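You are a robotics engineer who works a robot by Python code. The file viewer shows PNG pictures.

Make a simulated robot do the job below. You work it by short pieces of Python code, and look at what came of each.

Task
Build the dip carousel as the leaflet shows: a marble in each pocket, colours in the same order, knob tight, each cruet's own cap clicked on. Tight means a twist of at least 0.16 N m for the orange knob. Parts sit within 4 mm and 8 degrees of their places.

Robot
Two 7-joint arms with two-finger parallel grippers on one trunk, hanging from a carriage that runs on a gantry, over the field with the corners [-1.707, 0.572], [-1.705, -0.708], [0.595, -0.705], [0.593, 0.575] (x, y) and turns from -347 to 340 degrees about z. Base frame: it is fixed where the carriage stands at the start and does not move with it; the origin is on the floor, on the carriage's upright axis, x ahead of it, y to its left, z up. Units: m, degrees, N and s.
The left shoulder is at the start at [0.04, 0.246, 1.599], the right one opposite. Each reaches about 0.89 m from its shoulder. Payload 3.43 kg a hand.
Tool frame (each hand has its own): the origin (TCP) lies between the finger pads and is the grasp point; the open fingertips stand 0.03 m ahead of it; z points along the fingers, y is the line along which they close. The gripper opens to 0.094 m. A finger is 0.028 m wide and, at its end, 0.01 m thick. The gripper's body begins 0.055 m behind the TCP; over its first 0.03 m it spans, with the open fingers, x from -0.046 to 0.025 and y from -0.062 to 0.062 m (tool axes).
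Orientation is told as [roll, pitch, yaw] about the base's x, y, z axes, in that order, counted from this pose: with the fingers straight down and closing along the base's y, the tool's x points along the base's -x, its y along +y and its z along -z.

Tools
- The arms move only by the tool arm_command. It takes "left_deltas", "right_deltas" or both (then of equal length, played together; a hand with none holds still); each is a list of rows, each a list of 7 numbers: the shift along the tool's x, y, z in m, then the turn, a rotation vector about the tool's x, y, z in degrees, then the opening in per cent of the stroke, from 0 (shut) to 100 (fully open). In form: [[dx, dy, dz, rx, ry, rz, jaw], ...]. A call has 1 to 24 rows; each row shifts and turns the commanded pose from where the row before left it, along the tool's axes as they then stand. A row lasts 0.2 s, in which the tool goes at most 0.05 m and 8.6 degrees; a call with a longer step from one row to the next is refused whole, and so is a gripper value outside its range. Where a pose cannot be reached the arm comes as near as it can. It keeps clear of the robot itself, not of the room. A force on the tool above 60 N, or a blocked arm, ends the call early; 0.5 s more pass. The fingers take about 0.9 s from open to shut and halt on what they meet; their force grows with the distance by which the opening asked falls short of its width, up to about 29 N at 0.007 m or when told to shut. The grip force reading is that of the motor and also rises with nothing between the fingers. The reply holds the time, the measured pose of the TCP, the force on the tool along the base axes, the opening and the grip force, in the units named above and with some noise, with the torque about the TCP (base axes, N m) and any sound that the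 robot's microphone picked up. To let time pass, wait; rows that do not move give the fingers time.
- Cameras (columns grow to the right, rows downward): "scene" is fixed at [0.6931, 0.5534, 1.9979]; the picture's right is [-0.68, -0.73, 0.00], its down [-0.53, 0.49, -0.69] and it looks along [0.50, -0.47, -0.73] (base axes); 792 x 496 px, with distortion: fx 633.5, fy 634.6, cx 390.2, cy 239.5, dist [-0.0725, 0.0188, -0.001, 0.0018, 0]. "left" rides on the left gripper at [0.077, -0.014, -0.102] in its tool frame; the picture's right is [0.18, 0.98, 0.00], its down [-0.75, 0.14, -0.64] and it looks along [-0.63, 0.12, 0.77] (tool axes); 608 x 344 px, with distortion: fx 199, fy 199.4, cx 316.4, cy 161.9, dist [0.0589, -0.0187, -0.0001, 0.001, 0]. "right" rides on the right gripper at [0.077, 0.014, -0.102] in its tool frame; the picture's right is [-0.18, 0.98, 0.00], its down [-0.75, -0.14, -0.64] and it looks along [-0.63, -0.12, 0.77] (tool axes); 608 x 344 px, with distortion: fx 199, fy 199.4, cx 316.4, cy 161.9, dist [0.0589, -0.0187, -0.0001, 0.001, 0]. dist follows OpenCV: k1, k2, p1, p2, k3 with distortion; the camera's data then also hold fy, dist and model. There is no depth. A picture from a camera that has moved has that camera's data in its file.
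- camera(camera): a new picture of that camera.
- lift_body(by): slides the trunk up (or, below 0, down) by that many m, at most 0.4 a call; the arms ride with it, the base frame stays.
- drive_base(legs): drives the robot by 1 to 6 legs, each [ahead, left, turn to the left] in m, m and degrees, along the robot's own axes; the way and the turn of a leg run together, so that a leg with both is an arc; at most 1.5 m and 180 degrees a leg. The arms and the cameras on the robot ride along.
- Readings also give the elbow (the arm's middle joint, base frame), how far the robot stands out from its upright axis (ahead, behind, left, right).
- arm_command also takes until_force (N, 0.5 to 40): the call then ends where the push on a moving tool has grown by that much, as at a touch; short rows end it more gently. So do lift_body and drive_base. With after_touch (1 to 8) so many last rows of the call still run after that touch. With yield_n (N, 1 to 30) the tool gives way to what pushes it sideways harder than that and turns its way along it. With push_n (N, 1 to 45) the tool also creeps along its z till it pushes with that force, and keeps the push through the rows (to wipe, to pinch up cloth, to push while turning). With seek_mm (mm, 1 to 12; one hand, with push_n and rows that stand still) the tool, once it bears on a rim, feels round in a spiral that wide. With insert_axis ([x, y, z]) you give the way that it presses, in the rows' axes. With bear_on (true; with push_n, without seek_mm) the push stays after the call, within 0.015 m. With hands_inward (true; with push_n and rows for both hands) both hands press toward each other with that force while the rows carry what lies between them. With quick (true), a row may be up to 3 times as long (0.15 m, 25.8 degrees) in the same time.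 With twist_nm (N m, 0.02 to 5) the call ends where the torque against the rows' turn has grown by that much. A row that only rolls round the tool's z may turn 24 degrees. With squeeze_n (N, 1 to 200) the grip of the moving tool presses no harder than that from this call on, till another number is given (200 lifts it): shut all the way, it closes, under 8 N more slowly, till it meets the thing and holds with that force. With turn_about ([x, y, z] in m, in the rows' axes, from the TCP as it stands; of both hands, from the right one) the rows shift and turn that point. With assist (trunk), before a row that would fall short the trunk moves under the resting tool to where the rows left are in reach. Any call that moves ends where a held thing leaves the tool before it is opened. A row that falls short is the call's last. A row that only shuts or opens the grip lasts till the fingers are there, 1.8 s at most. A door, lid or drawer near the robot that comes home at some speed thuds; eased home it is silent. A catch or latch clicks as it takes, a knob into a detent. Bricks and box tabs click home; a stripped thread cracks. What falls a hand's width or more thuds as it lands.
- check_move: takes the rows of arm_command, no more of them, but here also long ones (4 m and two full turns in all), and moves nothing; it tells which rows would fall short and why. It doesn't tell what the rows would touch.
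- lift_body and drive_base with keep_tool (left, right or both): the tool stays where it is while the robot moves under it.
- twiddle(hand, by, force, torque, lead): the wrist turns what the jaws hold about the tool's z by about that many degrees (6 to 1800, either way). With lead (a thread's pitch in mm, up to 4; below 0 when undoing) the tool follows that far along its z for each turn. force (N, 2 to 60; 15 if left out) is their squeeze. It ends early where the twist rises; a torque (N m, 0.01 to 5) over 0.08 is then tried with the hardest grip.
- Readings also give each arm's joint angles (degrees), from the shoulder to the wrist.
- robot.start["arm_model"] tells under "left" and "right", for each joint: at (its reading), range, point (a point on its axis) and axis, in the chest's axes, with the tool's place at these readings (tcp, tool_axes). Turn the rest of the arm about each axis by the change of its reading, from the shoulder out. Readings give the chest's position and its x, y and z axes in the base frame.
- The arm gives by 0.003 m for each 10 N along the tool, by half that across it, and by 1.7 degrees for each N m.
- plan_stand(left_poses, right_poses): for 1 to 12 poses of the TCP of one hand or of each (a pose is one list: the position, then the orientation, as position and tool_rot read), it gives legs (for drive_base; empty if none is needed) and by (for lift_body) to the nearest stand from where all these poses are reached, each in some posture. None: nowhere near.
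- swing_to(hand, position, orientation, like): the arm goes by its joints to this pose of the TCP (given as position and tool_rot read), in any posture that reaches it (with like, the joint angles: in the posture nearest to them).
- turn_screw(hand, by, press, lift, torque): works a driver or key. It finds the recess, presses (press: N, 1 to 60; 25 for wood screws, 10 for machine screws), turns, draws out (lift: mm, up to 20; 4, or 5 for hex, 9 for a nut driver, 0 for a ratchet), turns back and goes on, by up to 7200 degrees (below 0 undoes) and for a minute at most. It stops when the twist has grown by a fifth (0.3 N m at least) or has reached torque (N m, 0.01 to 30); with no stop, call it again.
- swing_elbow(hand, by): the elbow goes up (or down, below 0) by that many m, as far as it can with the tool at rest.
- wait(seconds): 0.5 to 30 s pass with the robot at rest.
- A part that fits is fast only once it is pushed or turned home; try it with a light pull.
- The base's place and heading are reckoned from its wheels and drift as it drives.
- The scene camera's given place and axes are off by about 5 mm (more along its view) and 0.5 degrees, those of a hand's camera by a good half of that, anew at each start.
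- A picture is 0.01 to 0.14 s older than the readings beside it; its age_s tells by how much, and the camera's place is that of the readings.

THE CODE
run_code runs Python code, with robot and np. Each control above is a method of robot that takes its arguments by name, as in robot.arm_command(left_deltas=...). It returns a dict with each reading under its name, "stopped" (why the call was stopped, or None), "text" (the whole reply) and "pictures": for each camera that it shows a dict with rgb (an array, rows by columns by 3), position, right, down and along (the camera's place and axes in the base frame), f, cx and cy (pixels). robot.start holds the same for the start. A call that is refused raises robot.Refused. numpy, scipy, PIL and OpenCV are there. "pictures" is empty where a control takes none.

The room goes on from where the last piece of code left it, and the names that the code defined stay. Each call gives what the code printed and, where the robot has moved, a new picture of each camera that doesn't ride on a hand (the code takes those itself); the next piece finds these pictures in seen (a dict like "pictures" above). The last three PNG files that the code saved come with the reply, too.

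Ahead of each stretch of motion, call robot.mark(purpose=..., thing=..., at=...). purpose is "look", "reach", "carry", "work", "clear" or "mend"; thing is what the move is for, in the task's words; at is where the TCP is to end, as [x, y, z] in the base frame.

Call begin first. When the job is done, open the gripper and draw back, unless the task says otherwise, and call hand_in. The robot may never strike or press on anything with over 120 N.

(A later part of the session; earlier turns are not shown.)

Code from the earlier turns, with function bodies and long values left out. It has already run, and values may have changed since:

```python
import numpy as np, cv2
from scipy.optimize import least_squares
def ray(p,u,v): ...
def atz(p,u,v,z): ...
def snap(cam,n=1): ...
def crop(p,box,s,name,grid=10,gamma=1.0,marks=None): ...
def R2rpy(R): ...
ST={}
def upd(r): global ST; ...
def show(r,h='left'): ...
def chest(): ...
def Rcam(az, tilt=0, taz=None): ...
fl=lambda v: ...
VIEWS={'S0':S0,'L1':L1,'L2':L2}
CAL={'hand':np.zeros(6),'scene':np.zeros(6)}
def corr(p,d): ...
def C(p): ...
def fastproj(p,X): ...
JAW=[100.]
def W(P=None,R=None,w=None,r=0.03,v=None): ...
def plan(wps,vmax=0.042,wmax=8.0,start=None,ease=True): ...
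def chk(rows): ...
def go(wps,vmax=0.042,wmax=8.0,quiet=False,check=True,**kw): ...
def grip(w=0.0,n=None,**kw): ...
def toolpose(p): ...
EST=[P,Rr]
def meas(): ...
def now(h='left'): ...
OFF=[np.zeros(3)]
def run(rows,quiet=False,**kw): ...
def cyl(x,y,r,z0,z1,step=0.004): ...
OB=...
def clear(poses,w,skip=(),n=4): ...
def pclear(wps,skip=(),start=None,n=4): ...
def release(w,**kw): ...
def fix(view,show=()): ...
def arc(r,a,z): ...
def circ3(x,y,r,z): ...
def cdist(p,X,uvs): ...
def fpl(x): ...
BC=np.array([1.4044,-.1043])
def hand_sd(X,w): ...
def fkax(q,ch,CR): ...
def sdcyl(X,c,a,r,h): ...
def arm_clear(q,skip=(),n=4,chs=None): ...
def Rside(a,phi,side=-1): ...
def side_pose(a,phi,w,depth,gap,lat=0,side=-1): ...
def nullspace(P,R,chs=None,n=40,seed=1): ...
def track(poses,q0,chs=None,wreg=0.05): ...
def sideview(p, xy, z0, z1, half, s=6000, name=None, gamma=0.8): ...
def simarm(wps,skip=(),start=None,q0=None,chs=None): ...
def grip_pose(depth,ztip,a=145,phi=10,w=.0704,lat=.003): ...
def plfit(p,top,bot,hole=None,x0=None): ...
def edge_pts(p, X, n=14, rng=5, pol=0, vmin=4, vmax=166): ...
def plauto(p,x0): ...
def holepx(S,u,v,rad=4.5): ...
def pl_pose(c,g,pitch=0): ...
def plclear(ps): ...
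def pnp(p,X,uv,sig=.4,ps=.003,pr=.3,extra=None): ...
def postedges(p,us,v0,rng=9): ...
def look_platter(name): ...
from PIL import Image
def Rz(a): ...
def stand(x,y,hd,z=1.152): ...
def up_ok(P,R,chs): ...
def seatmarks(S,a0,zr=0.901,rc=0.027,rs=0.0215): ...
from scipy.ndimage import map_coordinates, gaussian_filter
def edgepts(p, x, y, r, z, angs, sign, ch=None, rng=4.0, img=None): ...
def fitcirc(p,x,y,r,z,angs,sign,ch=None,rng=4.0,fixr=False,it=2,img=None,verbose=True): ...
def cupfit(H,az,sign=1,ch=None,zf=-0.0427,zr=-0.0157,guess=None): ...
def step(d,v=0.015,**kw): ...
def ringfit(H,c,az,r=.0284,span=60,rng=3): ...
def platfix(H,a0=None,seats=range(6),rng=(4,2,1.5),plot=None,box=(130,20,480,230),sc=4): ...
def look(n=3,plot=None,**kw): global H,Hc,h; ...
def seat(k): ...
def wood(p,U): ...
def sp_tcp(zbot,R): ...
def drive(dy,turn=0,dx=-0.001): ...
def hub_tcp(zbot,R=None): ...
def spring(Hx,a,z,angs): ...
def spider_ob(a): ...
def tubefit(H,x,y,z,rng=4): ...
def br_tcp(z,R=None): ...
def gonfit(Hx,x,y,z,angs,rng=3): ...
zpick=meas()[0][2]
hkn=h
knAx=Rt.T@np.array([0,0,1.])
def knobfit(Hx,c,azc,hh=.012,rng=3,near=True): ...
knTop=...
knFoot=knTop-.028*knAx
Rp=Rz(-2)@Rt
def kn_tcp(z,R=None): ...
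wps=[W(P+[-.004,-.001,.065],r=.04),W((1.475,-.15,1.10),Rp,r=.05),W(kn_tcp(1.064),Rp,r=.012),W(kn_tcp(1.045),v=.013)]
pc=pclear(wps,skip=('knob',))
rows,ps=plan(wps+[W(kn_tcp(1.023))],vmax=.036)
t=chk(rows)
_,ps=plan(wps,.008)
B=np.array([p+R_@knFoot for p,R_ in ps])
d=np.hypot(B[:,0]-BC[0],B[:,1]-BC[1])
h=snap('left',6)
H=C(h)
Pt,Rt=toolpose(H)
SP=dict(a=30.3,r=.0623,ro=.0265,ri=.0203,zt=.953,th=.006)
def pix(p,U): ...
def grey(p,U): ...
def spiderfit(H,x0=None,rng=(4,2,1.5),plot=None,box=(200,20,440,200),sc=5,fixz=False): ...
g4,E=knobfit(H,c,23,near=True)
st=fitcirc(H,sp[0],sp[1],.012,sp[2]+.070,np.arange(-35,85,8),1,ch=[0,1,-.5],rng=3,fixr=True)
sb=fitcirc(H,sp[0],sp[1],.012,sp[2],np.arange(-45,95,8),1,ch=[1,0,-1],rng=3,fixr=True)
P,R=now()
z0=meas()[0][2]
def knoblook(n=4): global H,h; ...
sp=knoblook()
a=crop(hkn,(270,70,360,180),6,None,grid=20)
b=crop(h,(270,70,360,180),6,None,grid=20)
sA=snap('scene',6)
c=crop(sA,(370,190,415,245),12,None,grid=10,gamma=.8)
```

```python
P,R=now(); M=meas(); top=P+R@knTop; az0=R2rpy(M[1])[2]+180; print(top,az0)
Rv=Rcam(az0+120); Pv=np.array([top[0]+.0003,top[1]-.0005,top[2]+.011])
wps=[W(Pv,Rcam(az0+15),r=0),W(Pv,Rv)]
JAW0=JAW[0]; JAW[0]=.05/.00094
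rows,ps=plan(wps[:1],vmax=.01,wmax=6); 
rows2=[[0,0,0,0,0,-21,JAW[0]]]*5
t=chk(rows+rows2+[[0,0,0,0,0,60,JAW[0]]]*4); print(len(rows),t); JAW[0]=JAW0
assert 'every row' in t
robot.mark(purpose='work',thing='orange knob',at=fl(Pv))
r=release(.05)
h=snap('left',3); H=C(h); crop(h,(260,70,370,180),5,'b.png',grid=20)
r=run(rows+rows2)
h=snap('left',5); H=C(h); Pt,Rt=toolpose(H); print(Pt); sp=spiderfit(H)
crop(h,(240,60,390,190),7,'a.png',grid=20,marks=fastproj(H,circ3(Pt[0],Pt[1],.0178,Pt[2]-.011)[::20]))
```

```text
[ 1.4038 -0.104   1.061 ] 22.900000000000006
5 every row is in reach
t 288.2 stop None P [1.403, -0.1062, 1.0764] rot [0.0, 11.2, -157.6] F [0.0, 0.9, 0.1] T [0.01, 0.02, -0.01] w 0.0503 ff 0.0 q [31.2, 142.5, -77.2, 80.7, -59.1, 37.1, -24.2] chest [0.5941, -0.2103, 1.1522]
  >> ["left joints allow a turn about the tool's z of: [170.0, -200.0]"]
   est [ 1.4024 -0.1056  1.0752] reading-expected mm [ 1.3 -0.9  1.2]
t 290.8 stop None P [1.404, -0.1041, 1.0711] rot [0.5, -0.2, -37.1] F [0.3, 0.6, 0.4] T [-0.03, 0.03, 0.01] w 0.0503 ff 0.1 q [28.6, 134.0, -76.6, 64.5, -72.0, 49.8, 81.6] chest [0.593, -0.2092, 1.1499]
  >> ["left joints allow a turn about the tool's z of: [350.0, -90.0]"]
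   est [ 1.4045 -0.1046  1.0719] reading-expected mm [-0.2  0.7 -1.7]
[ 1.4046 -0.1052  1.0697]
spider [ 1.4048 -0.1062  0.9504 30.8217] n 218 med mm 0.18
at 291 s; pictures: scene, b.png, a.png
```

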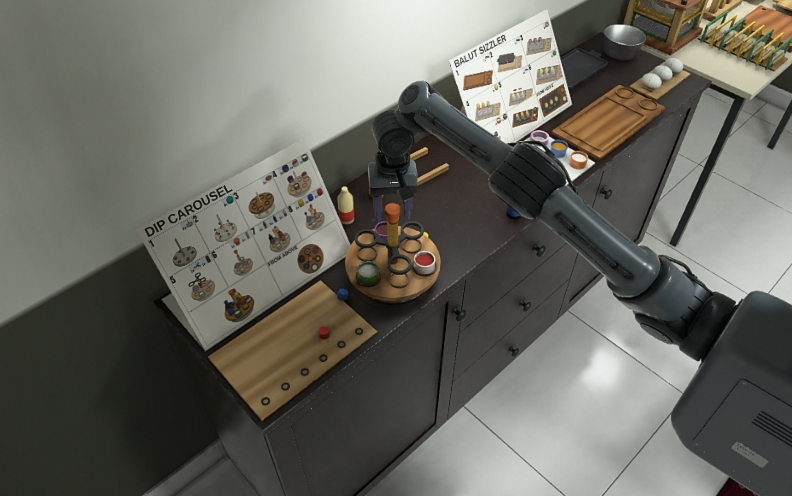

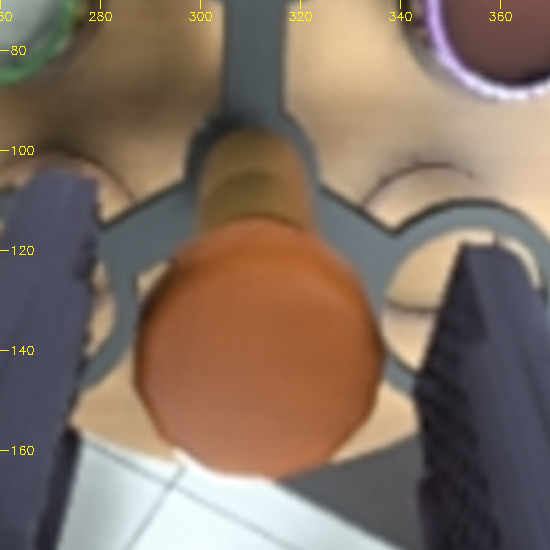

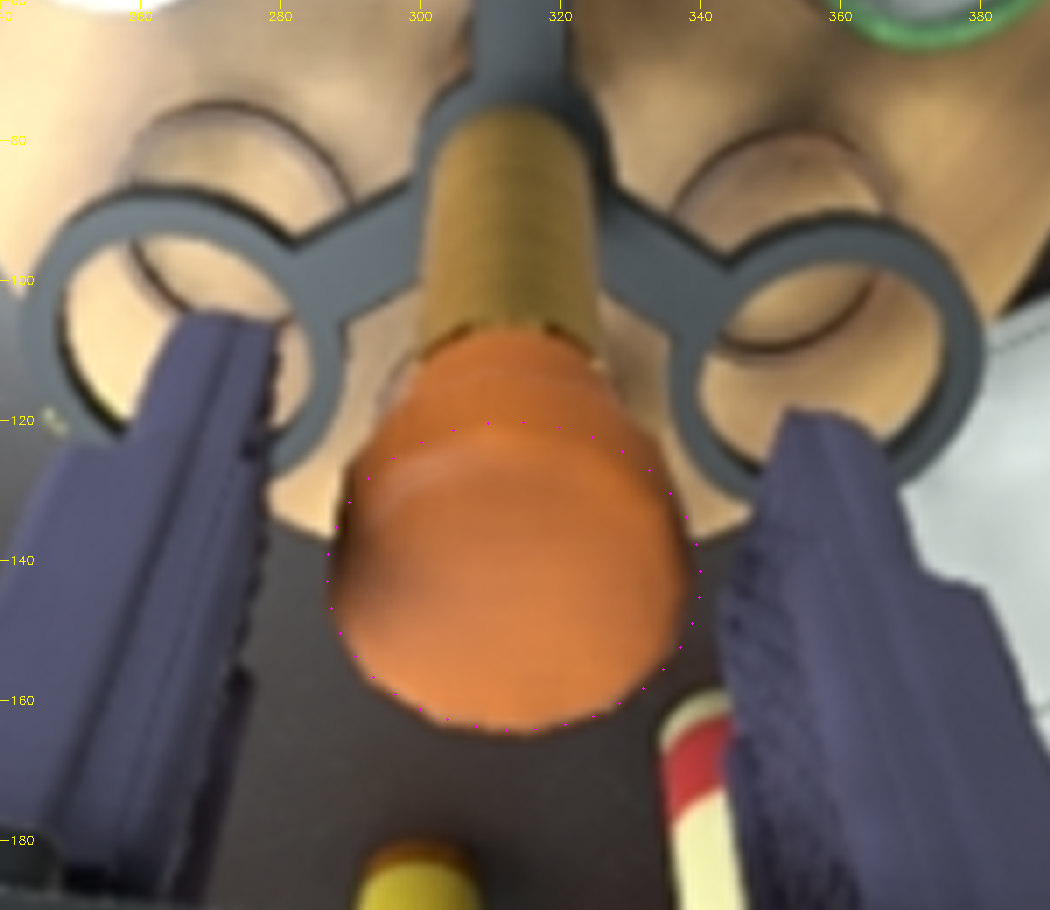

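```python
r=grip(0,18); print(ST.get('left_mean force')); z0=meas()[0][2]; q70=ST['left_joint angles'][6]
rowsT=[[0,0,0,0,0,a,0] for a in[10,15,20,20,20,20,15]]
try:
    r=run(rowsT,push_n=3,twist_nm=0.14)
except robot.Refused as e:
    print('refused',e)
print(r['text'][-600:]); print('sank',z0-meas()[0][2],'turned',q70-ST['left_joint angles'][6])
h=snap('left',4); H=C(h); sp=spiderfit(H); crop(h,(240,60,390,190),5,'a.png',grid=20)
```

```text
t 291.9 stop None P [1.4039, -0.1044, 1.071] rot [0.2, -0.3, -37.6] F [0.1, -0.1, -0.5] T [-0.01, -0.02, 0.0] w 0.0347 ff 16.1 q [28.6, 134.0, -76.6, 64.6, -72.0, 49.8, 81.3] chest [0.593, -0.2091, 1.15]
  >> ["left joints allow a turn about the tool's z of: [350.0, -90.0]"]
   est [ 1.4044 -0.1045  1.0715] reading-expected mm [-0.3  0.2 -1.3]
[-0.15, 0.29, 0.22]
t 293.8 stop None P [1.4022, -0.1053, 1.0715] rot [0.5, 0.1, -157.7] F [-3.7, -0.4, 2.9] T [0.04, 0.06, 0.01] w 0.0347 ff 16.1 q [13.9, 140.6, -89.7, 75.5, -30.0, 61.7, -10.1] chest [0.5927, -0.2091, 1.15]
  >> ["left joints allow a turn about the tool's z of: [230.0, -210.0]"]
   est [ 1.4025 -0.1053  1.0711] reading-expected mm [-1.9 -0.8 -0.4]
 [0.4245, -0.9989, 1.1764]
right_tool_rot: [0.2, -42.1, -84.5]
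right_force: [-0.1, -0.2, -1.1]
right_torque: [0.0, -0.02, 0.01]
right_gripper_width: 0.094
right_finger_force: 0.1
right_joint angles: [71.6, 0.0, -0.4, 65.3, 1.9, -94.9, -1.2]
right_elbow: [0.3851, -0.6053, 1.0719]
left joints allow a turn about the tool's z of: [230.0, -210.0]
trunk travel left (down, up): [-0.306, 0.475]
robot x, y, heading: [0.5925, -0.2121, -84.1]
stands out: [0.799, 0.094, 0.914, 0.308]
chest position: [0.5927, -0.2091, 1.15]
chest axes: [[0.0987, -0.9951, 0.0], [0.9951, 0.0987, -0.0003], [0.0003, 0.0, 1.0]]
sank -0.0004999999999999449 turned 91.39999999999999
spider [ 1.4027 -0.104   0.9503 30.6768] n 188 med mm 0.2
at 294 s; pictures: scene, a.png
```

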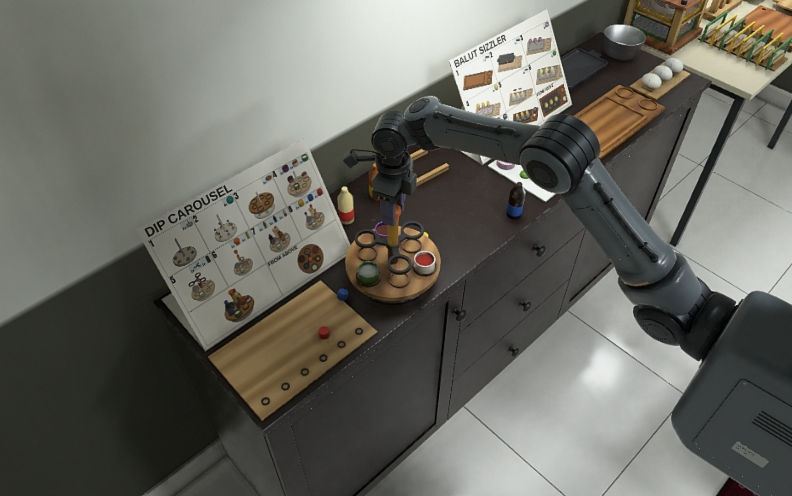

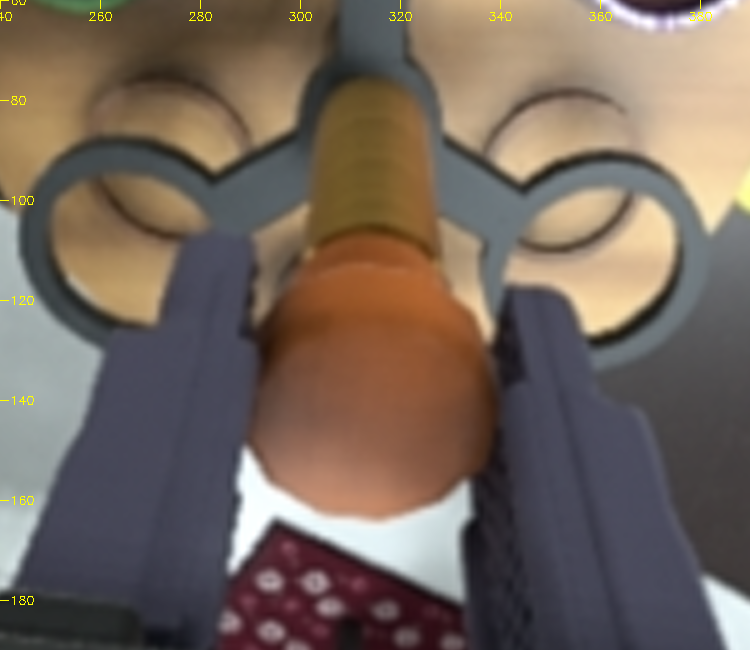

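```python
def hgt(n=5):
    global h,H
    h=snap('left',n); H=C(h); Pt,Rt=toolpose(H); sp=spiderfit(H); print('tool above spider mm',round((Pt[2]-sp[2])*1000,1),'spider in tool',(Rt.T@(sp[:3]-Pt)*1000).round(1)); return Pt[2]-sp[2]
d0=hgt()
sB=snap('scene',6)
def basecheck(s):
    S=corr(s,CAL['scene']); return fitcirc(S,BC[0],BC[1],.11,.897,np.arange(40,110,3),1,ch=[1,0,-1],rng=2,fixr=True,verbose=False)[:2], fitcirc(S,*seat(4)[:2],.024,.9242,np.arange(0,360,15),1,ch=[0,0,1],rng=2,fixr=True,verbose=False)[:2]
print(np.round(basecheck(sA),4),np.round(basecheck(sB),4))
z0=meas()[0][2]
rowsT=[[0,0,0,0,0,a,0] for a in[12,20,22,22,22,22,22,22,16]]
try:
    r=run(rowsT,push_n=4,twist_nm=0.14,yield_n=2)
except robot.Refused as e:
    print('refused',e)
print('sank',z0-meas()[0][2]); d1=hgt(); crop(h,(240,60,390,190),5,'a.png',grid=20)
```

```text
spider [ 1.4027 -0.104   0.9503 30.6768] n 189 med mm 0.2
tool above spider mm 118.9 spider in tool [ -0.2  -0.6 118.9]
[[ 1.3972 -0.0981]
 [ 1.3396 -0.1417]] [[ 1.3965 -0.0981]
 [ 1.3396 -0.142 ]]
t 296.2 stop None P [1.4037, -0.105, 1.0711] rot [0.0, -0.4, 22.2] F [3.0, 0.8, 2.8] T [0.04, -0.06, 0.03] w 0.0347 ff 16.3 q [-6.9, 136.2, -111.8, 73.2, 44.8, 58.7, -139.7] chest [0.5934, -0.209, 1.1523]
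  >> ["left joints allow a turn about the tool's z of: [50.0, -360.0]"]
   est [ 1.404  -0.105   1.0707] reading-expected mm [ 1.5  0.3 -0.4]
sank 0.00039999999999995595
spider [ 1.4045 -0.1042  0.9514 30.8598] n 199 med mm 0.17
tool above spider mm 117.7 spider in tool [  0.6  -0.2 117.7]
at 296 s; pictures: scene, a.png
```

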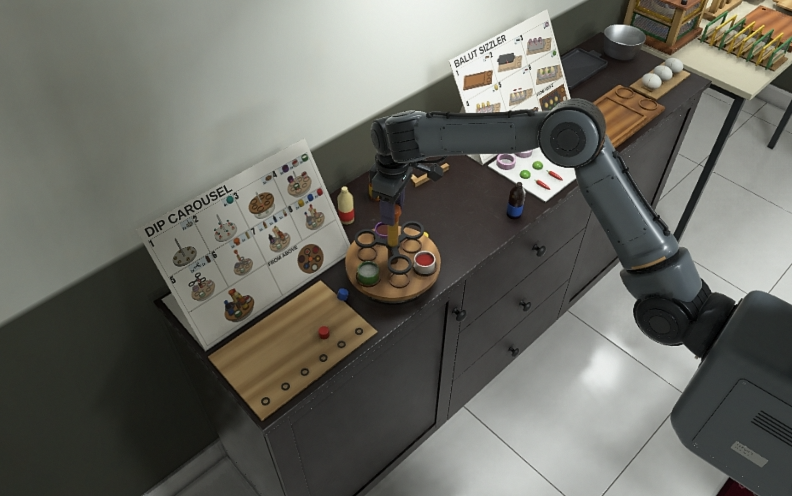

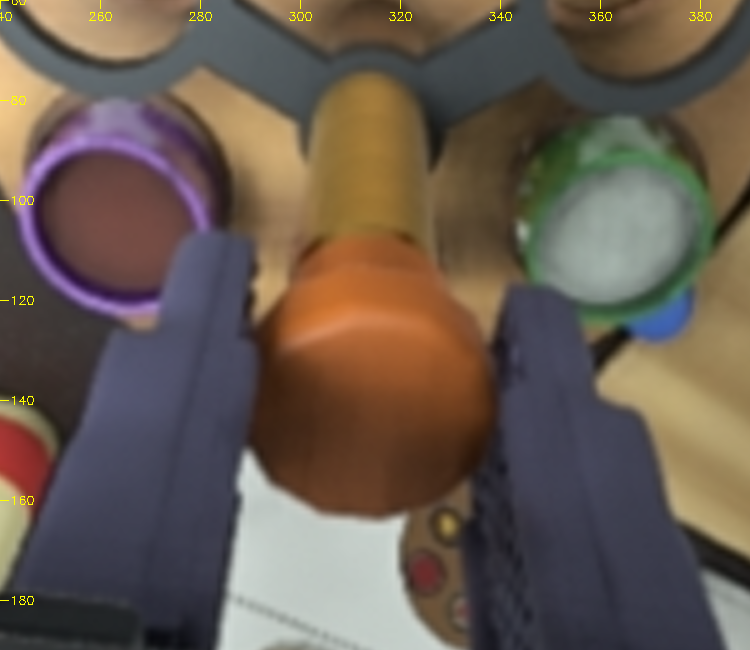

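```python
h=snap('left',8); H=C(h); Pt,Rt=toolpose(H); sp=spiderfit(H)
azc=R2rpy(Rt)[2]+180
def zfor(u,v,r):
    # height at which the ray through (u,v) lies at radius r from the post axis (first crossing; r<0: far side)
    zs=np.arange(1.09,.93,-.0001); X=np.array([atz(H,u,v,z) for z in zs]); s=(X[:,:2]-sp[:2])@[np.cos(np.radians(azc)),np.sin(np.radians(azc))]
    return zs[np.argmin(np.abs(s-r))]
for nm,v,r_ in(('sleeve foot',74.5,.012),('knob foot',106.5,.013),('head bottom',113,.0178),('head top near',121.5,.0178),('top far',163.5,-.0178)): print(nm,round((zfor(313.5,v,r_)-sp[2])*1000,1))
sB=snap('scene',8)
a=crop(h,(285,65,345,135),12,None,grid=10); b=crop(sB,(378,195,413,250),840/55,None,grid=10,gamma=.8)
Image.fromarray(np.hstack([a,b[:a.shape[0]]]) if b.shape[0]>=a.shape[0] else np.hstack([a[:b.shape[0]],b])).save('a.png')
```

```text
spider [ 1.4045 -0.1042  0.9513 30.8654] n 199 med mm 0.17
sleeve foot 1.8
knob foot 77.1
head bottom 96.9
head top near 107.8
top far 105.2
at 296 s; pictures: a.png
```

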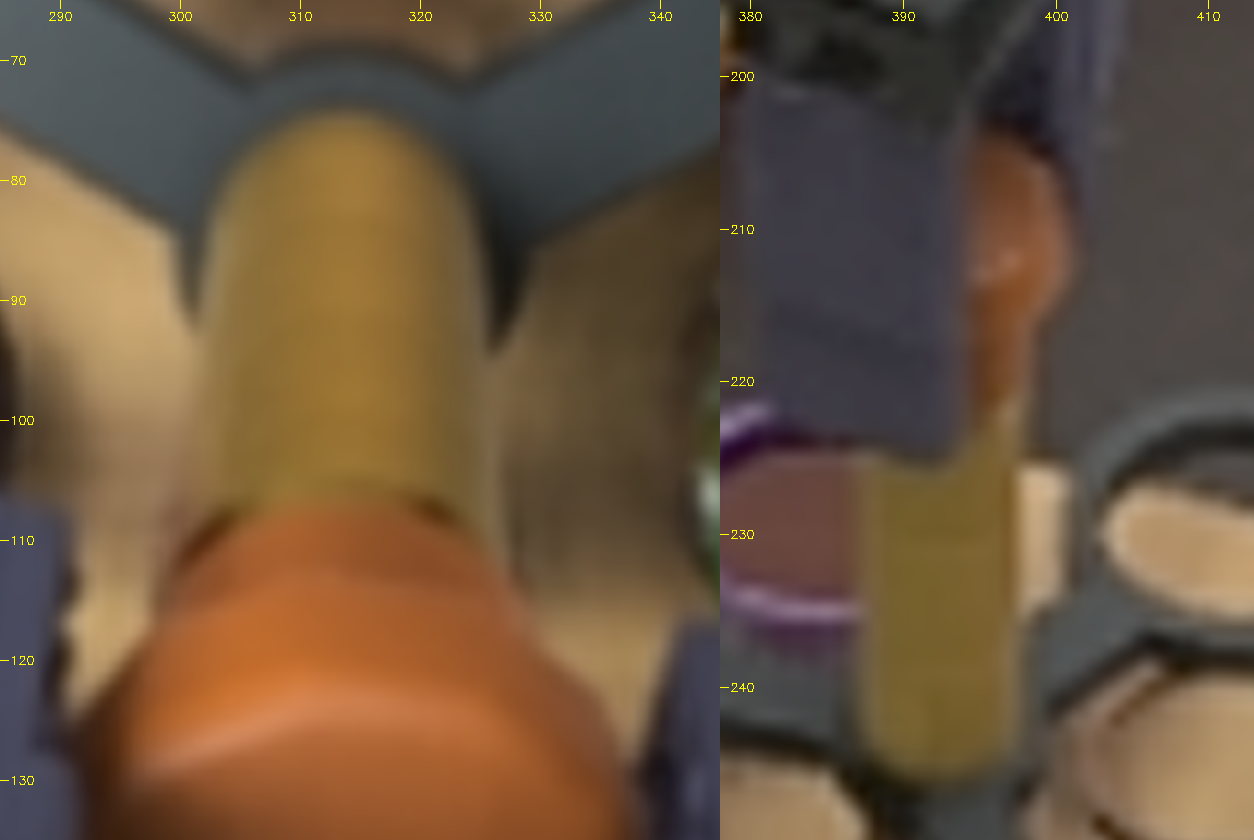

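```python
r=upd(robot.twiddle(hand='left',by=720,force=15,torque=0.22,lead=1.5)); show(r)
print([l for l in r['text'].split('\n') if not l.startswith(('left_','right_','chest','trunk','robot x','stands'))])
M=meas(); EST[:]=[M[0]+OFF[0],M[1]]; JAW[0]=ST['left_gripper_width']/.00094
d=hgt(6); crop(h,(240,60,390,190),6,'a.png',grid=20)
```

```text
t 343.7 stop None P [1.4027, -0.1052, 1.068] rot [-0.5, -0.1, 21.9] F [0.4, 0.1, -0.3] T [-0.01, 0.01, -0.02] w 0.0527 ff 0.2 q [-8.6, 134.1, -114.5, 71.1, 53.1, 56.8, -134.2] chest [0.5927, -0.2094, 1.1507]
  >> ['fingers rolled: 720.0', 'strokes: 5']
['t: 343.7', 'fingers rolled: 720.0', 'strokes: 5']
spider [ 1.4062 -0.1046  0.9518 31.0651] n 197 med mm 0.15
tool above spider mm 114.1 spider in tool [ -1.2   0.6 114.1]
at 344 s; pictures: scene, a.png
```

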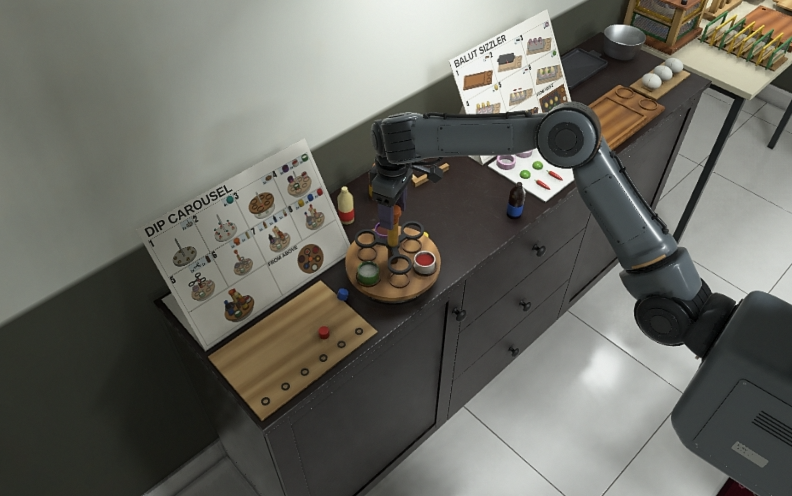

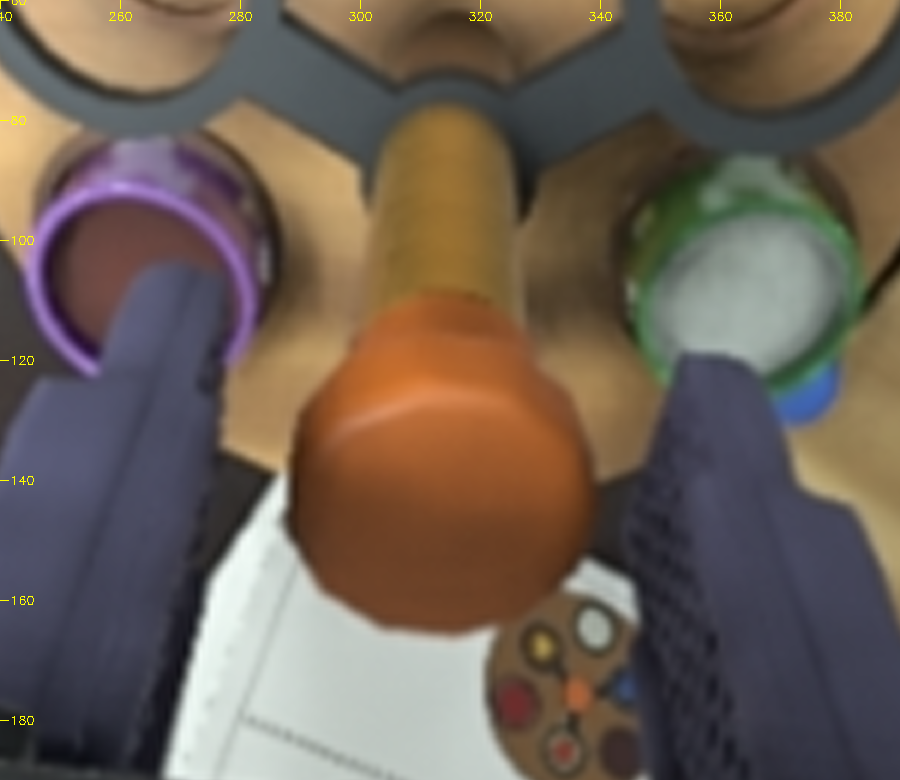

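```python
def vedge(p,u,v0,sign,img,rng=3):
    s=np.arange(v0-rng,v0+rng,.05); g=np.mean([map_coordinates(gaussian_filter(img,.5),[s,np.full(len(s),u+d)],order=3) for d in(-1.5,0,1.5)],0); return s[np.argmax(sign*np.gradient(g))]
def knobgap(u,vs):
    global azc,sp
    Pt,Rt=toolpose(H); azc=R2rpy(Rt)[2]+180; sp=spiderfit(H); a=h['rgb'].astype(float)
    v1=vedge(h,u,vs[0],1,a[...,0]-a[...,2]); v2=vedge(h,u,vs[1],1,a[...,0]-a[...,1]); v3=vedge(h,u,vs[2],-1,a[...,0]-a[...,2])
    z=[(zfor(u,v,r_)-sp[2])*1000 for v,r_ in((v1,.012),(v2,.013),(v3,-.0176))]; print(np.round([v1,v2,v3],2),np.round(z,1),'foot above sleeve foot',round(z[1]-z[0],1),'top',round(z[2]-z[0],1))
knobgap(314,(77,108.5,165.3))
sB=snap('scene',8); 
sB0=globals().get('sB0',sB)
crop(sB,(378,195,413,250),14,'a.png',grid=10,gamma=.8)
```

```text
spider [ 1.4062 -0.1046  0.9518 31.0651] n 197 med mm 0.15
[ 77.7  109.   165.75] [  2.2  74.8 102.7] foot above sleeve foot 72.6 top 100.5
at 344 s; pictures: a.png
```

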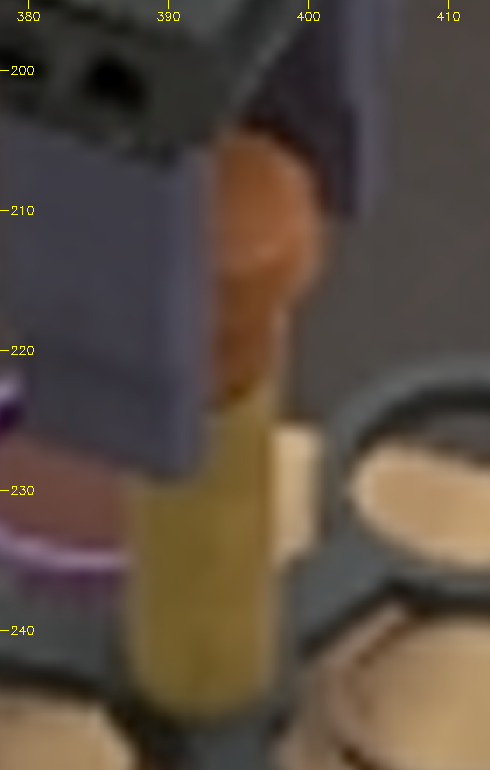

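```python
r=upd(robot.twiddle(hand='left',by=1080,force=15,torque=0.22,lead=1.4)); show(r)
print(r['text'][:400]); print([l for l in r['text'].split('\n') if not l.startswith(('left_','right_','chest','trunk','robot x','stands'))])
M=meas(); EST[:]=[M[0]+OFF[0],M[1]]; JAW[0]=ST['left_gripper_width']/.00094
d=hgt(6); crop(h,(240,60,390,190),6,'a.png',grid=20)
```

```text
t 387.1 stop the twist at the wrist rose to the torque asked for P [1.4047, -0.1048, 1.0656] rot [-0.3, 0.7, 147.9] F [0.0, 0.3, -0.7] T [0.03, 0.01, -0.01] w 0.0532 ff 0.1 q [4.1, 141.0, -100.0, 78.5, 5.4, 61.5, -40.6] chest [0.5927, -0.2094, 1.1507]
  >> ['fingers rolled: 394.0', 'strokes: 5', 'stopped: the twist at the wrist rose to the torque asked for']
t: 387.1
left_position: [1.4047, -0.1048, 1.0656]
left_tool_rot: [-0.3, 0.7, 147.9]
left_force: [0.0, 0.3, -0.7]
left_mean force: [-0.13, -0.23, 0.1]
left_torque: [0.03, 0.01, -0.01]
left_gripper_width: 0.0532
left_finger_force: 0.1
left_joint angles: [4.1, 141.0, -100.0, 78.5, 5.4, 61.5, -40.6]
left_elbow: [1.0738, -0.1781, 1.3971]
right_position: [0.4242, -0.9988, 1.1764]
right_tool_rot: [0.2, -
['t: 387.1', 'fingers rolled: 394.0', 'strokes: 5', 'stopped: the twist at the wrist rose to the torque asked for']
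spider [ 1.4033 -0.1034  0.9522 30.9804] n 195 med mm 0.18
tool above spider mm 112.0 spider in tool [ -2.3   0.3 111.9]
at 387 s; pictures: scene, a.png
```

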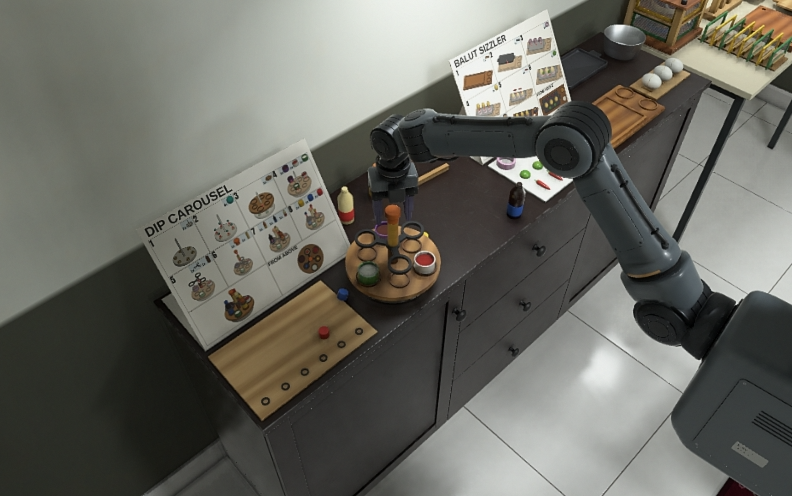

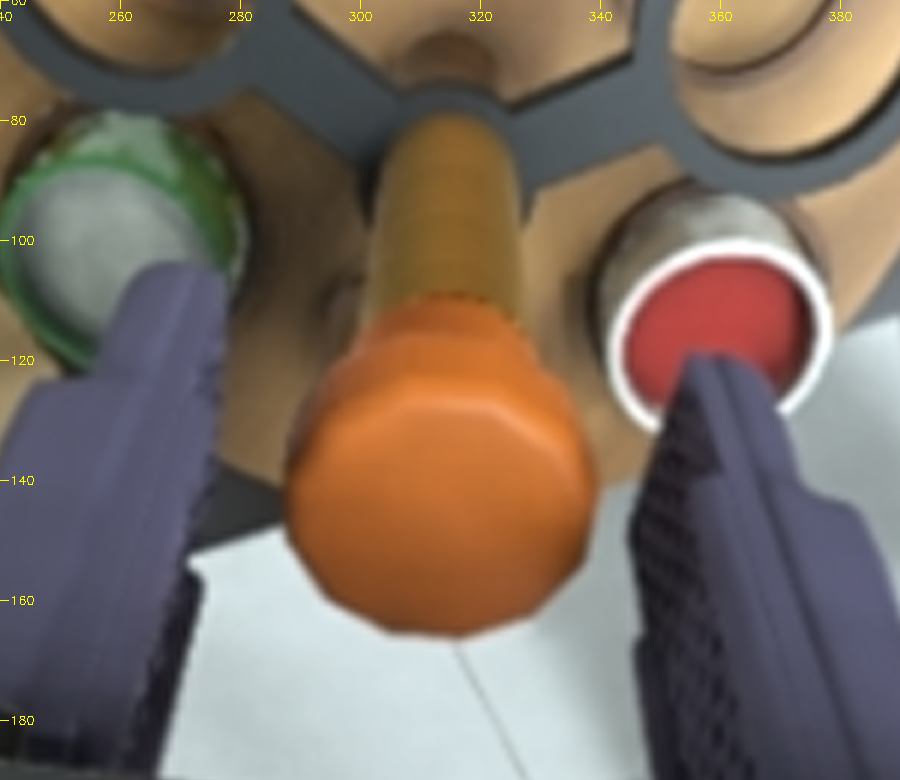

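```python
knobgap(314,(79,109,166))
Pt,Rt=toolpose(H); ktop=sp[2]+.1005
E=edgepts(H,*sp[:2],.0177,ktop,np.arange(azc+100,azc+262,2),-1,ch=[0,0,1],rng=3); 
E=edgepts(H,*sp[:2],.0177,ktop,np.arange(azc+100,azc+262,2),1,ch=[1,0,-1],rng=3); X=np.array([atz(H,u,v,ktop) for u,v,_ in E])
def f(a):
    th=np.degrees(np.arctan2(X[:,1]-a[1],X[:,0]-a[0])); d=np.radians((th-a[3]+15)%30-15); return np.hypot(X[:,0]-a[0],X[:,1]-a[1])*np.cos(d)-a[2]
s=min((least_squares(f,[*sp[:2],.0175,p],x_scale=[1e-3,1e-3,1e-3,5],loss='soft_l1',f_scale=.0002) for p in(0,8,15,22)),key=lambda s:s.cost)
print(s.x,'tool az',azc-360,'flat - tool',(s.x[3]-azc+15)%30-15,'knob in tool',(Rt.T@(np.r_[s.x[:2],ktop]-Pt)*1000).round(1))
sB=snap('scene',8); crop(sB,(335,195,450,310),8,'a.png',gamma=.8)
```

```text
spider [ 1.4033 -0.1034  0.9522 30.9804] n 195 med mm 0.18
[ 79.25 109.35 166.05] [  1.3  73.4 101.2] foot above sleeve foot 72.1 top 99.9
[ 1.4019 -0.103   0.0168  2.1145] tool az -31.740237818131448 flat - tool 3.854739448533053 knob in tool [-2.4  0.3 11.4]
at 387 s; pictures: a.png
```

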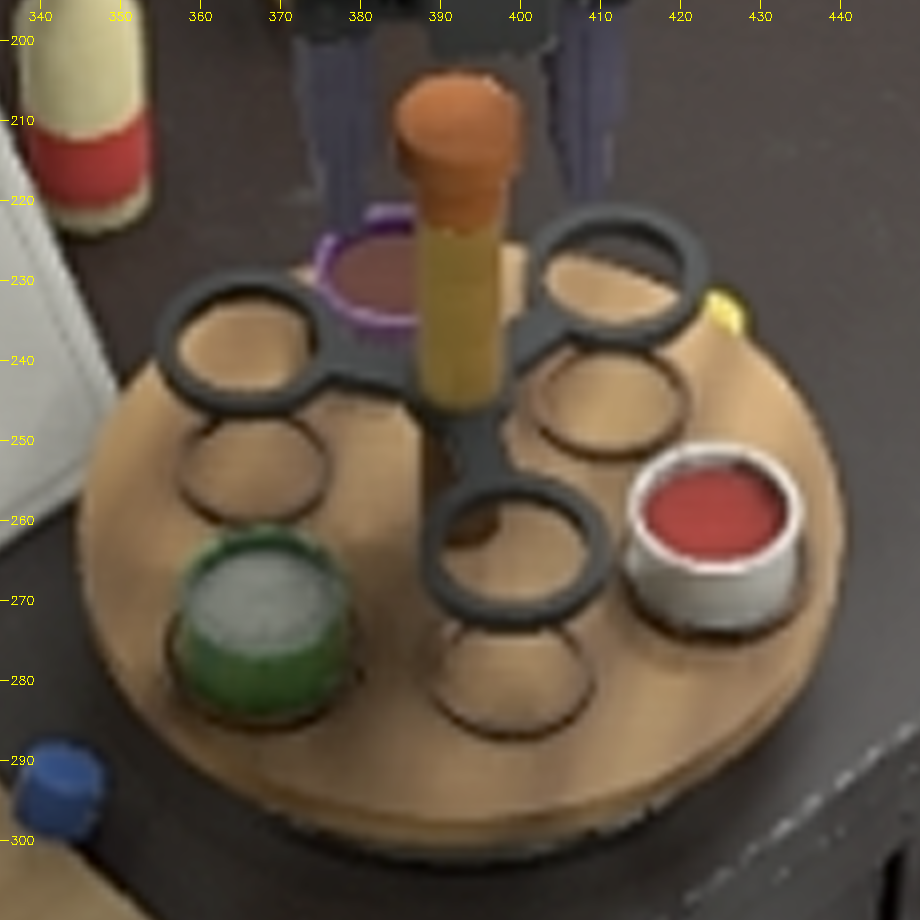

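```python
def tz(n=3):
    T=[]
    for i in range(n):
        r=run([[0,0,0,0,0,0,JAW[0]]],quiet=True); T.append(r['left_torque'])
    return np.round(T,2).tolist(), round(float(np.mean(T,0)[2]),3), r['left_tool_rot'][2]
robot.mark(purpose='work',thing='orange knob',at=fl(now()[0]))
r=grip(0,25); print(tz(2))
t0=tz(1)[1]
if t0<0.19:
    r=run([[0,0,0,0,0,.6,0]]*12,twist_nm=float(max(.05,.22-max(t0,0)))); print(tz(4))
h=snap('left',4); H=C(h); sp=spiderfit(H)
```

```text
t 388.2 stop None P [1.4047, -0.1048, 1.0656] rot [-0.3, 0.7, 147.9] F [0.1, -0.1, -0.1] T [0.0, -0.02, -0.02] w 0.0342 ff 22.5 q [4.1, 141.0, -100.0, 78.5, 5.5, 61.5, -40.6] chest [0.5927, -0.2094, 1.1507]
  >> ["left joints allow a turn about the tool's z of: [180.0, -270.0]"]
   est [ 1.405  -0.1048  1.0652] reading-expected mm [0. 0. 0.]
([[-0.02, -0.02, -0.01], [-0.01, 0.0, -0.05]], -0.03, 147.9)
t 389.9 stop stopped in row 2 (left hand): the torque grew by the amount asked; the commanded pose is now the measured one P [1.4047, -0.1048, 1.0656] rot [-0.2, 0.7, 147.6] F [1.1, 0.1, 0.1] T [0.04, 0.0, -0.07] w 0.0342 ff 23.1 q [4.1, 141.0, -100.0, 78.5, 5.6, 61.5, -40.9] chest [0.5927, -0.2094, 1.1507]
  >> ["left joints allow a turn about the tool's z of: [180.0, -270.0]", 'stopped in row 2 (left hand): the torque grew by the amount asked; the commanded pose is now the measured one']
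   est [ 1.405  -0.1048  1.0652] reading-expected mm [0. 0. 0.]
([[-0.01, -0.01, -0.09], [-0.01, 0.01, -0.09], [0.0, -0.01, -0.09], [-0.03, 0.0, -0.08]], -0.088, 147.7)
spider [ 1.4047 -0.1045  0.9519 30.9948] n 196 med mm 0.16
at 391 s; pictures: scene
```

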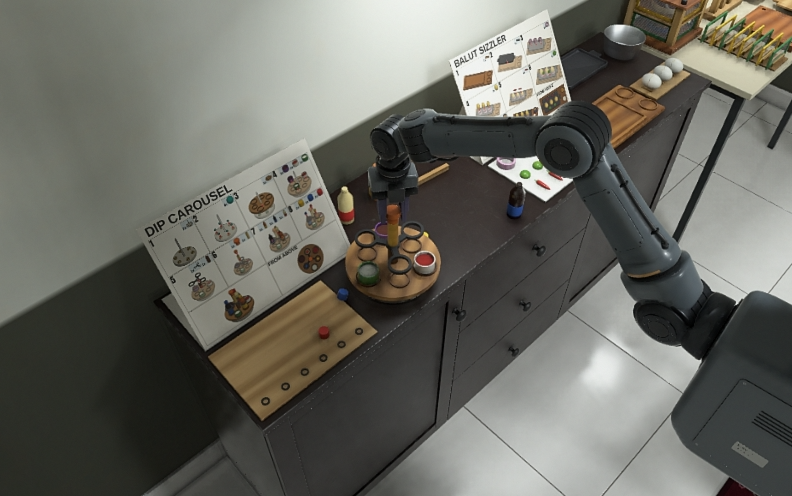

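```python
OB['knob']=np.vstack([cyl(BC[0],BC[1],.018,1.040,1.053),cyl(BC[0],BC[1],.013,1.024,1.04)]); SP['a']=30.9
def cr_pose(xy,zfoot,az,tilt,taz,hc=.0595,ahead=0.004):
    # TCP pose for a cruet whose foot is at xy,zfoot; the lowest fingertip corner is hc above the foot
    R=Rcam(az,tilt,taz)
    if tilt<12:
        tip=np.array([xy[0],xy[1],zfoot+hc+.014*np.sin(np.radians(tilt))]); return tip-.032*R[:,2],R
    u=np.array([np.cos(np.radians(taz)),np.sin(np.radians(taz)),0]); corner=np.array([xy[0],xy[1],zfoot+hc])+u*ahead*0
    return corner-R@np.array([-.014+ahead,0,.032-ahead*np.tan(np.radians(tilt))*0])+[0,0,ahead*np.sin(np.radians(tilt))],R
def opts(nm,xy,zf,az,tilt,taz,skip,w=.054,up=.07,chs=None):
    P,R=cr_pose(xy,zf,az,tilt,taz); cs=chs or chest()
    qs=[up_ok(P+[0,0,d],R,cs) for d in(0,up)]
    print(nm,az,tilt,[None if q is None else q.round(0).astype(int).tolist() for q in qs],clear([(P+[0,0,d],R) for d in np.linspace(0,up,8)],w,skip=skip,n=3))
for az,tilt,taz in((-150,0,0),(-110,0,0),(30,10,30),(0,10,0)):
    opts('dark pick',(1.336,-.468),.847,az,tilt,taz,('cr_blue',)); opts('dark seat',seat(1)[:2],.897,az,tilt,taz,('cr_blue','spider'))
for tilt in(35,45):
    opts('red pick',(1.617,-.142),.847,8,tilt,188,('cr_red',),up=.13); opts('yel pick',(1.631,-.256),.847,0,tilt,180,('cr_yel',),up=.13)
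    for taz in(-135,-115): opts('red seat',seat(5)[:2],.897,taz+180,tilt,taz,('spider',))
    for taz in(160,185): opts('yel seat',seat(3)[:2],.897,taz-180,tilt,taz,('spider',))
```

```text
dark pick -150 0 [[-26, 139, -44, 87, -9, 46, -130], [-18, 142, -43, 86, -21, 52, -137]] [(0.1795, 'leaf2foot', 'tip', 0), (0.1805, 'leaf2', 'tip', 0), (0.213, 'yelcap', 'tip', 0)]
dark seat -150 0 [[10, 124, -107, 60, 10, 63, -156], [9, 129, -107, 57, 14, 71, -153]] [(0.0141, 'knob', 'body', 1), (0.0267, 'post', 'body', 0), (0.0281, 'brass', 'body', 0)]
dark pick -110 0 [[-24, 137, -42, 86, -15, 45, -93], [-14, 136, -36, 84, -38, 50, -107]] [(0.1796, 'leaf2foot', 'tip', 0), (0.1806, 'leaf2', 'tip', 0), (0.2132, 'rails', 'tip', 0)]
dark seat -110 0 [[23, 122, -94, 54, -42, 61, -156], [15, 126, -92, 52, -40, 70, -156]] [(-0.0003, 'knob', 'body', 0), (0.0127, 'post', 'body', 0), (0.0198, 'brass', 'finger', 4)]
dark pick 30 10 [[-11, 117, -25, 73, -57, 46, 16], [-10, 125, -27, 72, -60, 54, 15]] [(0.1796, 'leaf2foot', 'tip', 0), (0.1806, 'leaf2', 'tip', 0), (0.2022, 'spider', 'cam', 0)]
dark seat 30 10 [[18, 103, -107, 19, -53, 93, -33], [11, 109, -105, 22, -45, 99, -26]] [(0.0139, 'knob', 'body', 0), (0.0294, 'post', 'body', 0), (0.0349, 'brass', 'body', 0)]
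dark pick 0 10 [[-23, 122, -23, 70, -53, 53, -11], [-20, 130, -28, 70, -54, 62, -12]] [(0.1768, 'leaf2', 'cam', 0), (0.1909, 'leaf2foot', 'tip', 0), (0.2017, 'rails', 'cam', 0)]
dark seat 0 10 [[7, 103, -100, 22, -51, 91, -59], [3, 106, -104, 18, -47, 102, -57]] [(0.0054, 'knob', 'body', 0), (0.0222, 'post', 'body', 0), (0.0278, 'brass', 'tip', 0)]
red pick 8 35 [[30, 109, -88, 44, -30, 21, -30], [19, 115, -69, 37, -44, 30, -40]] [(0.0125, 'leaf', 'finger', 3), (0.0495, 'spider', 'body', 0), (0.0532, 'cr_yel', 'finger', 0)]
yel pick 0 35 [[0, 102, -50, 36, -35, 22, -37], [-7, 114, -52, 34, -35, 37, -32]] [(0.0522, 'cr_red', 'finger', 0), (0.0798, 'rails', 'tip', 0), (0.0876, 'purple', 'body', 0)]
red seat 45 35 [[2, 140, -71, 102, -41, 11, 33], [12, 144, -66, 99, -56, 14, 23]] [(0.0073, 'knob', 'tip', 7), (0.0128, 'brass', 'tip', 1), (0.019, 'post', 'tip', 5)]
red seat 65 35 [[-22, 141, -70, 95, -29, 30, 58], [-9, 144, -67, 91, -47, 32, 44]] [(0.0185, 'knob', 'tip', 7), (0.0245, 'brass', 'tip', 1), (0.0307, 'post', 'tip', 5)]
yel seat -20 35 [[3, 144, -123, 111, 42, 7, -33], [-12, 144, -128, 108, 60, 9, -22]] [(0.0266, 'knob', 'tip', 7), (0.0326, 'brass', 'tip', 4), (0.0332, 'white', 'tip', 0)]
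yel seat 5 35 [None, None] [(0.0134, 'knob', 'tip', 7), (0.0193, 'brass', 'tip', 3), (0.0256, 'post', 'tip', 1)]
red pick 8 45 [[21, 114, -91, 60, -15, 7, -15], [37, 122, -74, 56, -42, 7, -41]] [(0.0131, 'leaf', 'finger', 3), (0.0333, 'spider', 'body', 0), (0.0388, 'purple', 'body', 0)]
yel pick 0 45 [[11, 109, -70, 55, -22, 7, -24], [14, 118, -61, 53, -35, 14, -33]] [(0.0522, 'cr_red', 'finger', 0), (0.0734, 'purple', 'body', 0), (0.0773, 'platter', 'body', 0)]
red seat 45 45 [[-3, 139, -66, 106, -47, 0, 39], [8, 144, -64, 104, -58, 4, 30]] [(0.0099, 'knob', 'tip', 7), (0.0154, 'brass', 'tip', 1), (0.0216, 'post', 'tip', 1)]
red seat 65 45 [[-30, 142, -65, 96, -35, 25, 62], [-16, 144, -63, 94, -52, 26, 48]] [(0.0212, 'knob', 'tip', 7), (0.0272, 'brass', 'tip', 4), (0.0324, 'white', 'tip', 0)]
yel seat -20 45 [None, None] [(0.0291, 'knob', 'tip', 7), (0.0332, 'white', 'tip', 0), (0.0351, 'brass', 'tip', 4)]
yel seat 5 45 [None, None] [(0.0161, 'knob', 'tip', 7), (0.022, 'brass', 'tip', 4), (0.0283, 'post', 'tip', 1)]
at 391 s; pictures: none, as the robot has not moved
```

```python
Pd,Rd=cr_pose((1.336,-.468),.847,-148,0,0,hc=.0605)
P,R=now()
wps=[W(P+[0,-.001,.04],w=.054,r=.018),W((1.375,-.26,1.10),Rcam(-90),.058,r=.08),W(Pd+[0,0,.11],Rd,.06,r=.03),W(Pd+[0,0,.058],v=.03)]
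JAW0=JAW[0]; JAW[0]=.052/.00094
pc=pclear(wps+[W(Pd)],n=5); print(pc); tr=simarm(wps+[W(Pd)])
rows,ps=plan(wps+[W(Pd)]); t=chk(rows); print(len(rows),t); JAW[0]=JAW0
assert 'every row' in t and pc[0][0]>.005
robot.mark(purpose='clear',thing='orange knob',at=fl(P+[0,0,.04]))
r=release(.052,quiet=True)
robot.mark(purpose='reach',thing='dark cruet with the blue label',at=fl(Pd))
r=go(wps)
h=snap('left',5); VIEWS['L40']=h; H=C(h); Pt,Rt=toolpose(H); print(Pt)
crop(h,(230,40,410,200),6,'a.png',grid=20,gamma=.6,marks=fastproj(H,np.vstack([circ3(1.336,-.468,.019,.847)[::30],circ3(1.336,-.468,.019,.924)[::30],circ3(1.336,-.468,.0075,.953)[::40]])))
```

```text
[(0.0081, 'knob', 'tip', 0), (0.0109, 'cr_blue', 'tip', 42), (0.0206, 'post', 'tip', 0), (0.0216, 'brass', 'tip', 0), (0.0863, 'spider', 'tip', 0)]
arm (0.1385, 'cr_blue', 'j6', 25) max err 10.0 end q [ -33.  144.  -51.   87.    9.   46. -117.]
20 left hand would fall short: row 12, 13, 14 (row 12: joint 2, 5 at its end (1 is at the shoulder); short by 0.018 m and 5.0 degrees; another posture of the arm reaches the last pose; with assist the robot looks for a place from which the rows are in reach)
Traceback (most recent call last):
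  File "code153", line 7, in <module>
    assert 'every row' in t and pc[0][0]>.005
           ^^^^^^^^^^^^^^^^^^^^^^^^^^^^^^^^^^
AssertionError
at 391 s; pictures: scene
```

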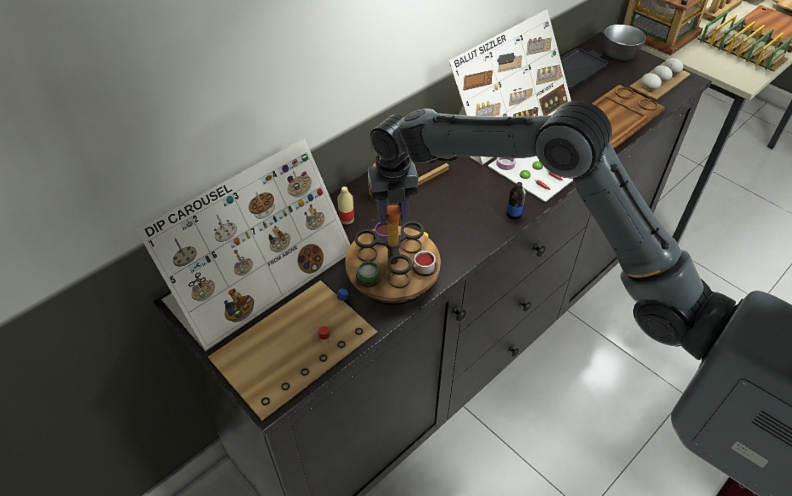

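```python
JAW0=JAW[0]; JAW[0]=.052/.00094
for mid,azm,hi in(((1.41,-.25,1.07),-75,.085),((1.42,-.28,1.05),-70,.075),((1.43,-.30,1.05),-110,.075)):
    wps=[W(P+[0,-.001,.036],w=.054,r=.016),W(P+[.003,-.05,.04],r=.03),W(mid,Rcam(azm),.058,r=.08),W(Pd+[.003,.005,hi],Rd,.06,r=.02),W(Pd+[0,0,.056],v=.03)]
    pc=pclear(wps+[W(Pd)],n=3); print(pc); tr=simarm(wps+[W(Pd)]); print([t[0].round(0).astype(int).tolist() for t in tr[::5]])
    rows,ps=plan(wps+[W(Pd)]); t=chk(rows); print(len(rows),t)
JAW[0]=JAW0
```

```text
[(0.0081, 'knob', 'tip', 0), (0.0109, 'cr_blue', 'tip', 42), (0.0206, 'post', 'tip', 0)]
arm (0.1385, 'cr_blue', 'j6', 26) max err 9.9 end q [ -33.  144.  -51.   87.    9.   46. -117.]
[[4, 142, -100, 77, 6, 64, -41], [-3, 144, -91, 78, 9, 65, -44], [-12, 144, -84, 80, 19, 61, -60], [-32, 146, -85, 79, 53, 52, -60], [-53, 146, -87, 67, 83, 38, -62], [-32, 144, -51, 87, 9, 47, -117]]
20 every row is in reach
[(0.0081, 'knob', 'tip', 0), (0.0109, 'cr_blue', 'tip', 43), (0.0206, 'post', 'tip', 0)]
arm (0.1385, 'cr_blue', 'j6', 26) max err 0.1 end q [ -29.  141.  -47.   87.   -2.   46. -123.]
[[4, 142, -100, 77, 6, 64, -41], [-4, 143, -89, 78, 8, 64, -43], [-16, 142, -79, 79, 17, 60, -57], [-24, 145, -73, 82, 26, 56, -74], [-21, 146, -56, 86, 1, 55, -112], [-28, 142, -47, 87, -2, 47, -123]]
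20 every row is in reach
[(0.0081, 'knob', 'tip', 0), (0.0109, 'cr_blue', 'tip', 47), (0.0206, 'post', 'tip', 0)]
arm (0.1385, 'cr_blue', 'j6', 27) max err 0.1 end q [ -29.  141.  -47.   87.   -1.   46. -122.]
[[4, 142, -100, 77, 6, 64, -41], [-3, 143, -91, 77, 9, 65, -44], [-10, 141, -87, 76, 19, 63, -61], [-19, 140, -83, 74, 30, 61, -78], [-30, 146, -72, 80, 34, 55, -92], [-26, 144, -49, 87, -1, 49, -123]]
20 every row is in reach
at 391 s; pictures: scene
```

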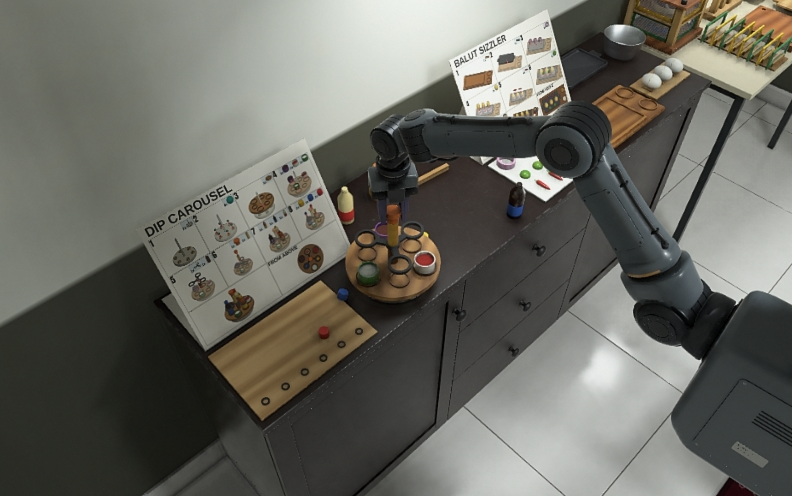

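```python
robot.mark(purpose='clear',thing='orange knob',at=fl(P+[0,0,.036]))
r=release(.052,quiet=True)
P,R=now()
wps=[W(P+[0,-.001,.038],w=.054,r=.014),W(P+[.003,-.05,.04],r=.03),W((1.415,-.28,1.05),Rcam(-75),.058,r=.08),W(Pd+[.003,.005,.075],Rd,.06,r=.02),W(Pd+[0,0,.056],v=.03)]
robot.mark(purpose='reach',thing='dark cruet with the blue label',at=fl(Pd))
r=go(wps)
h=snap('left',5); VIEWS['L40']=h; H=C(h); Pt,Rt=toolpose(H); print(Pt)
crop(h,(230,40,410,200),6,'a.png',grid=20,gamma=.6,marks=fastproj(H,np.vstack([circ3(1.336,-.468,.019,.847)[::30],circ3(1.336,-.468,.019,.924)[::30],circ3(1.336,-.468,.0075,.953)[::40]])))
```

```text
t 396.2 stop None P [1.3347, -0.4681, 0.9939] rot [-0.2, -0.1, 32.3] F [0.1, -0.5, 0.5] T [0.0, -0.01, -0.02] w 0.0592 ff 0.0 q [-23.4, 144.5, -48.5, 87.0, -5.1, 51.2, -124.7] chest [0.5928, -0.2093, 1.151]
  >> ["left joints allow a turn about the tool's z of: [50.0, -340.0]"]
   est [ 1.3357 -0.468   0.9949] reading-expected mm [-1.  -0.1 -2. ]
[ 1.3357 -0.4671  0.9917]
at 396 s; pictures: scene, a.png
```

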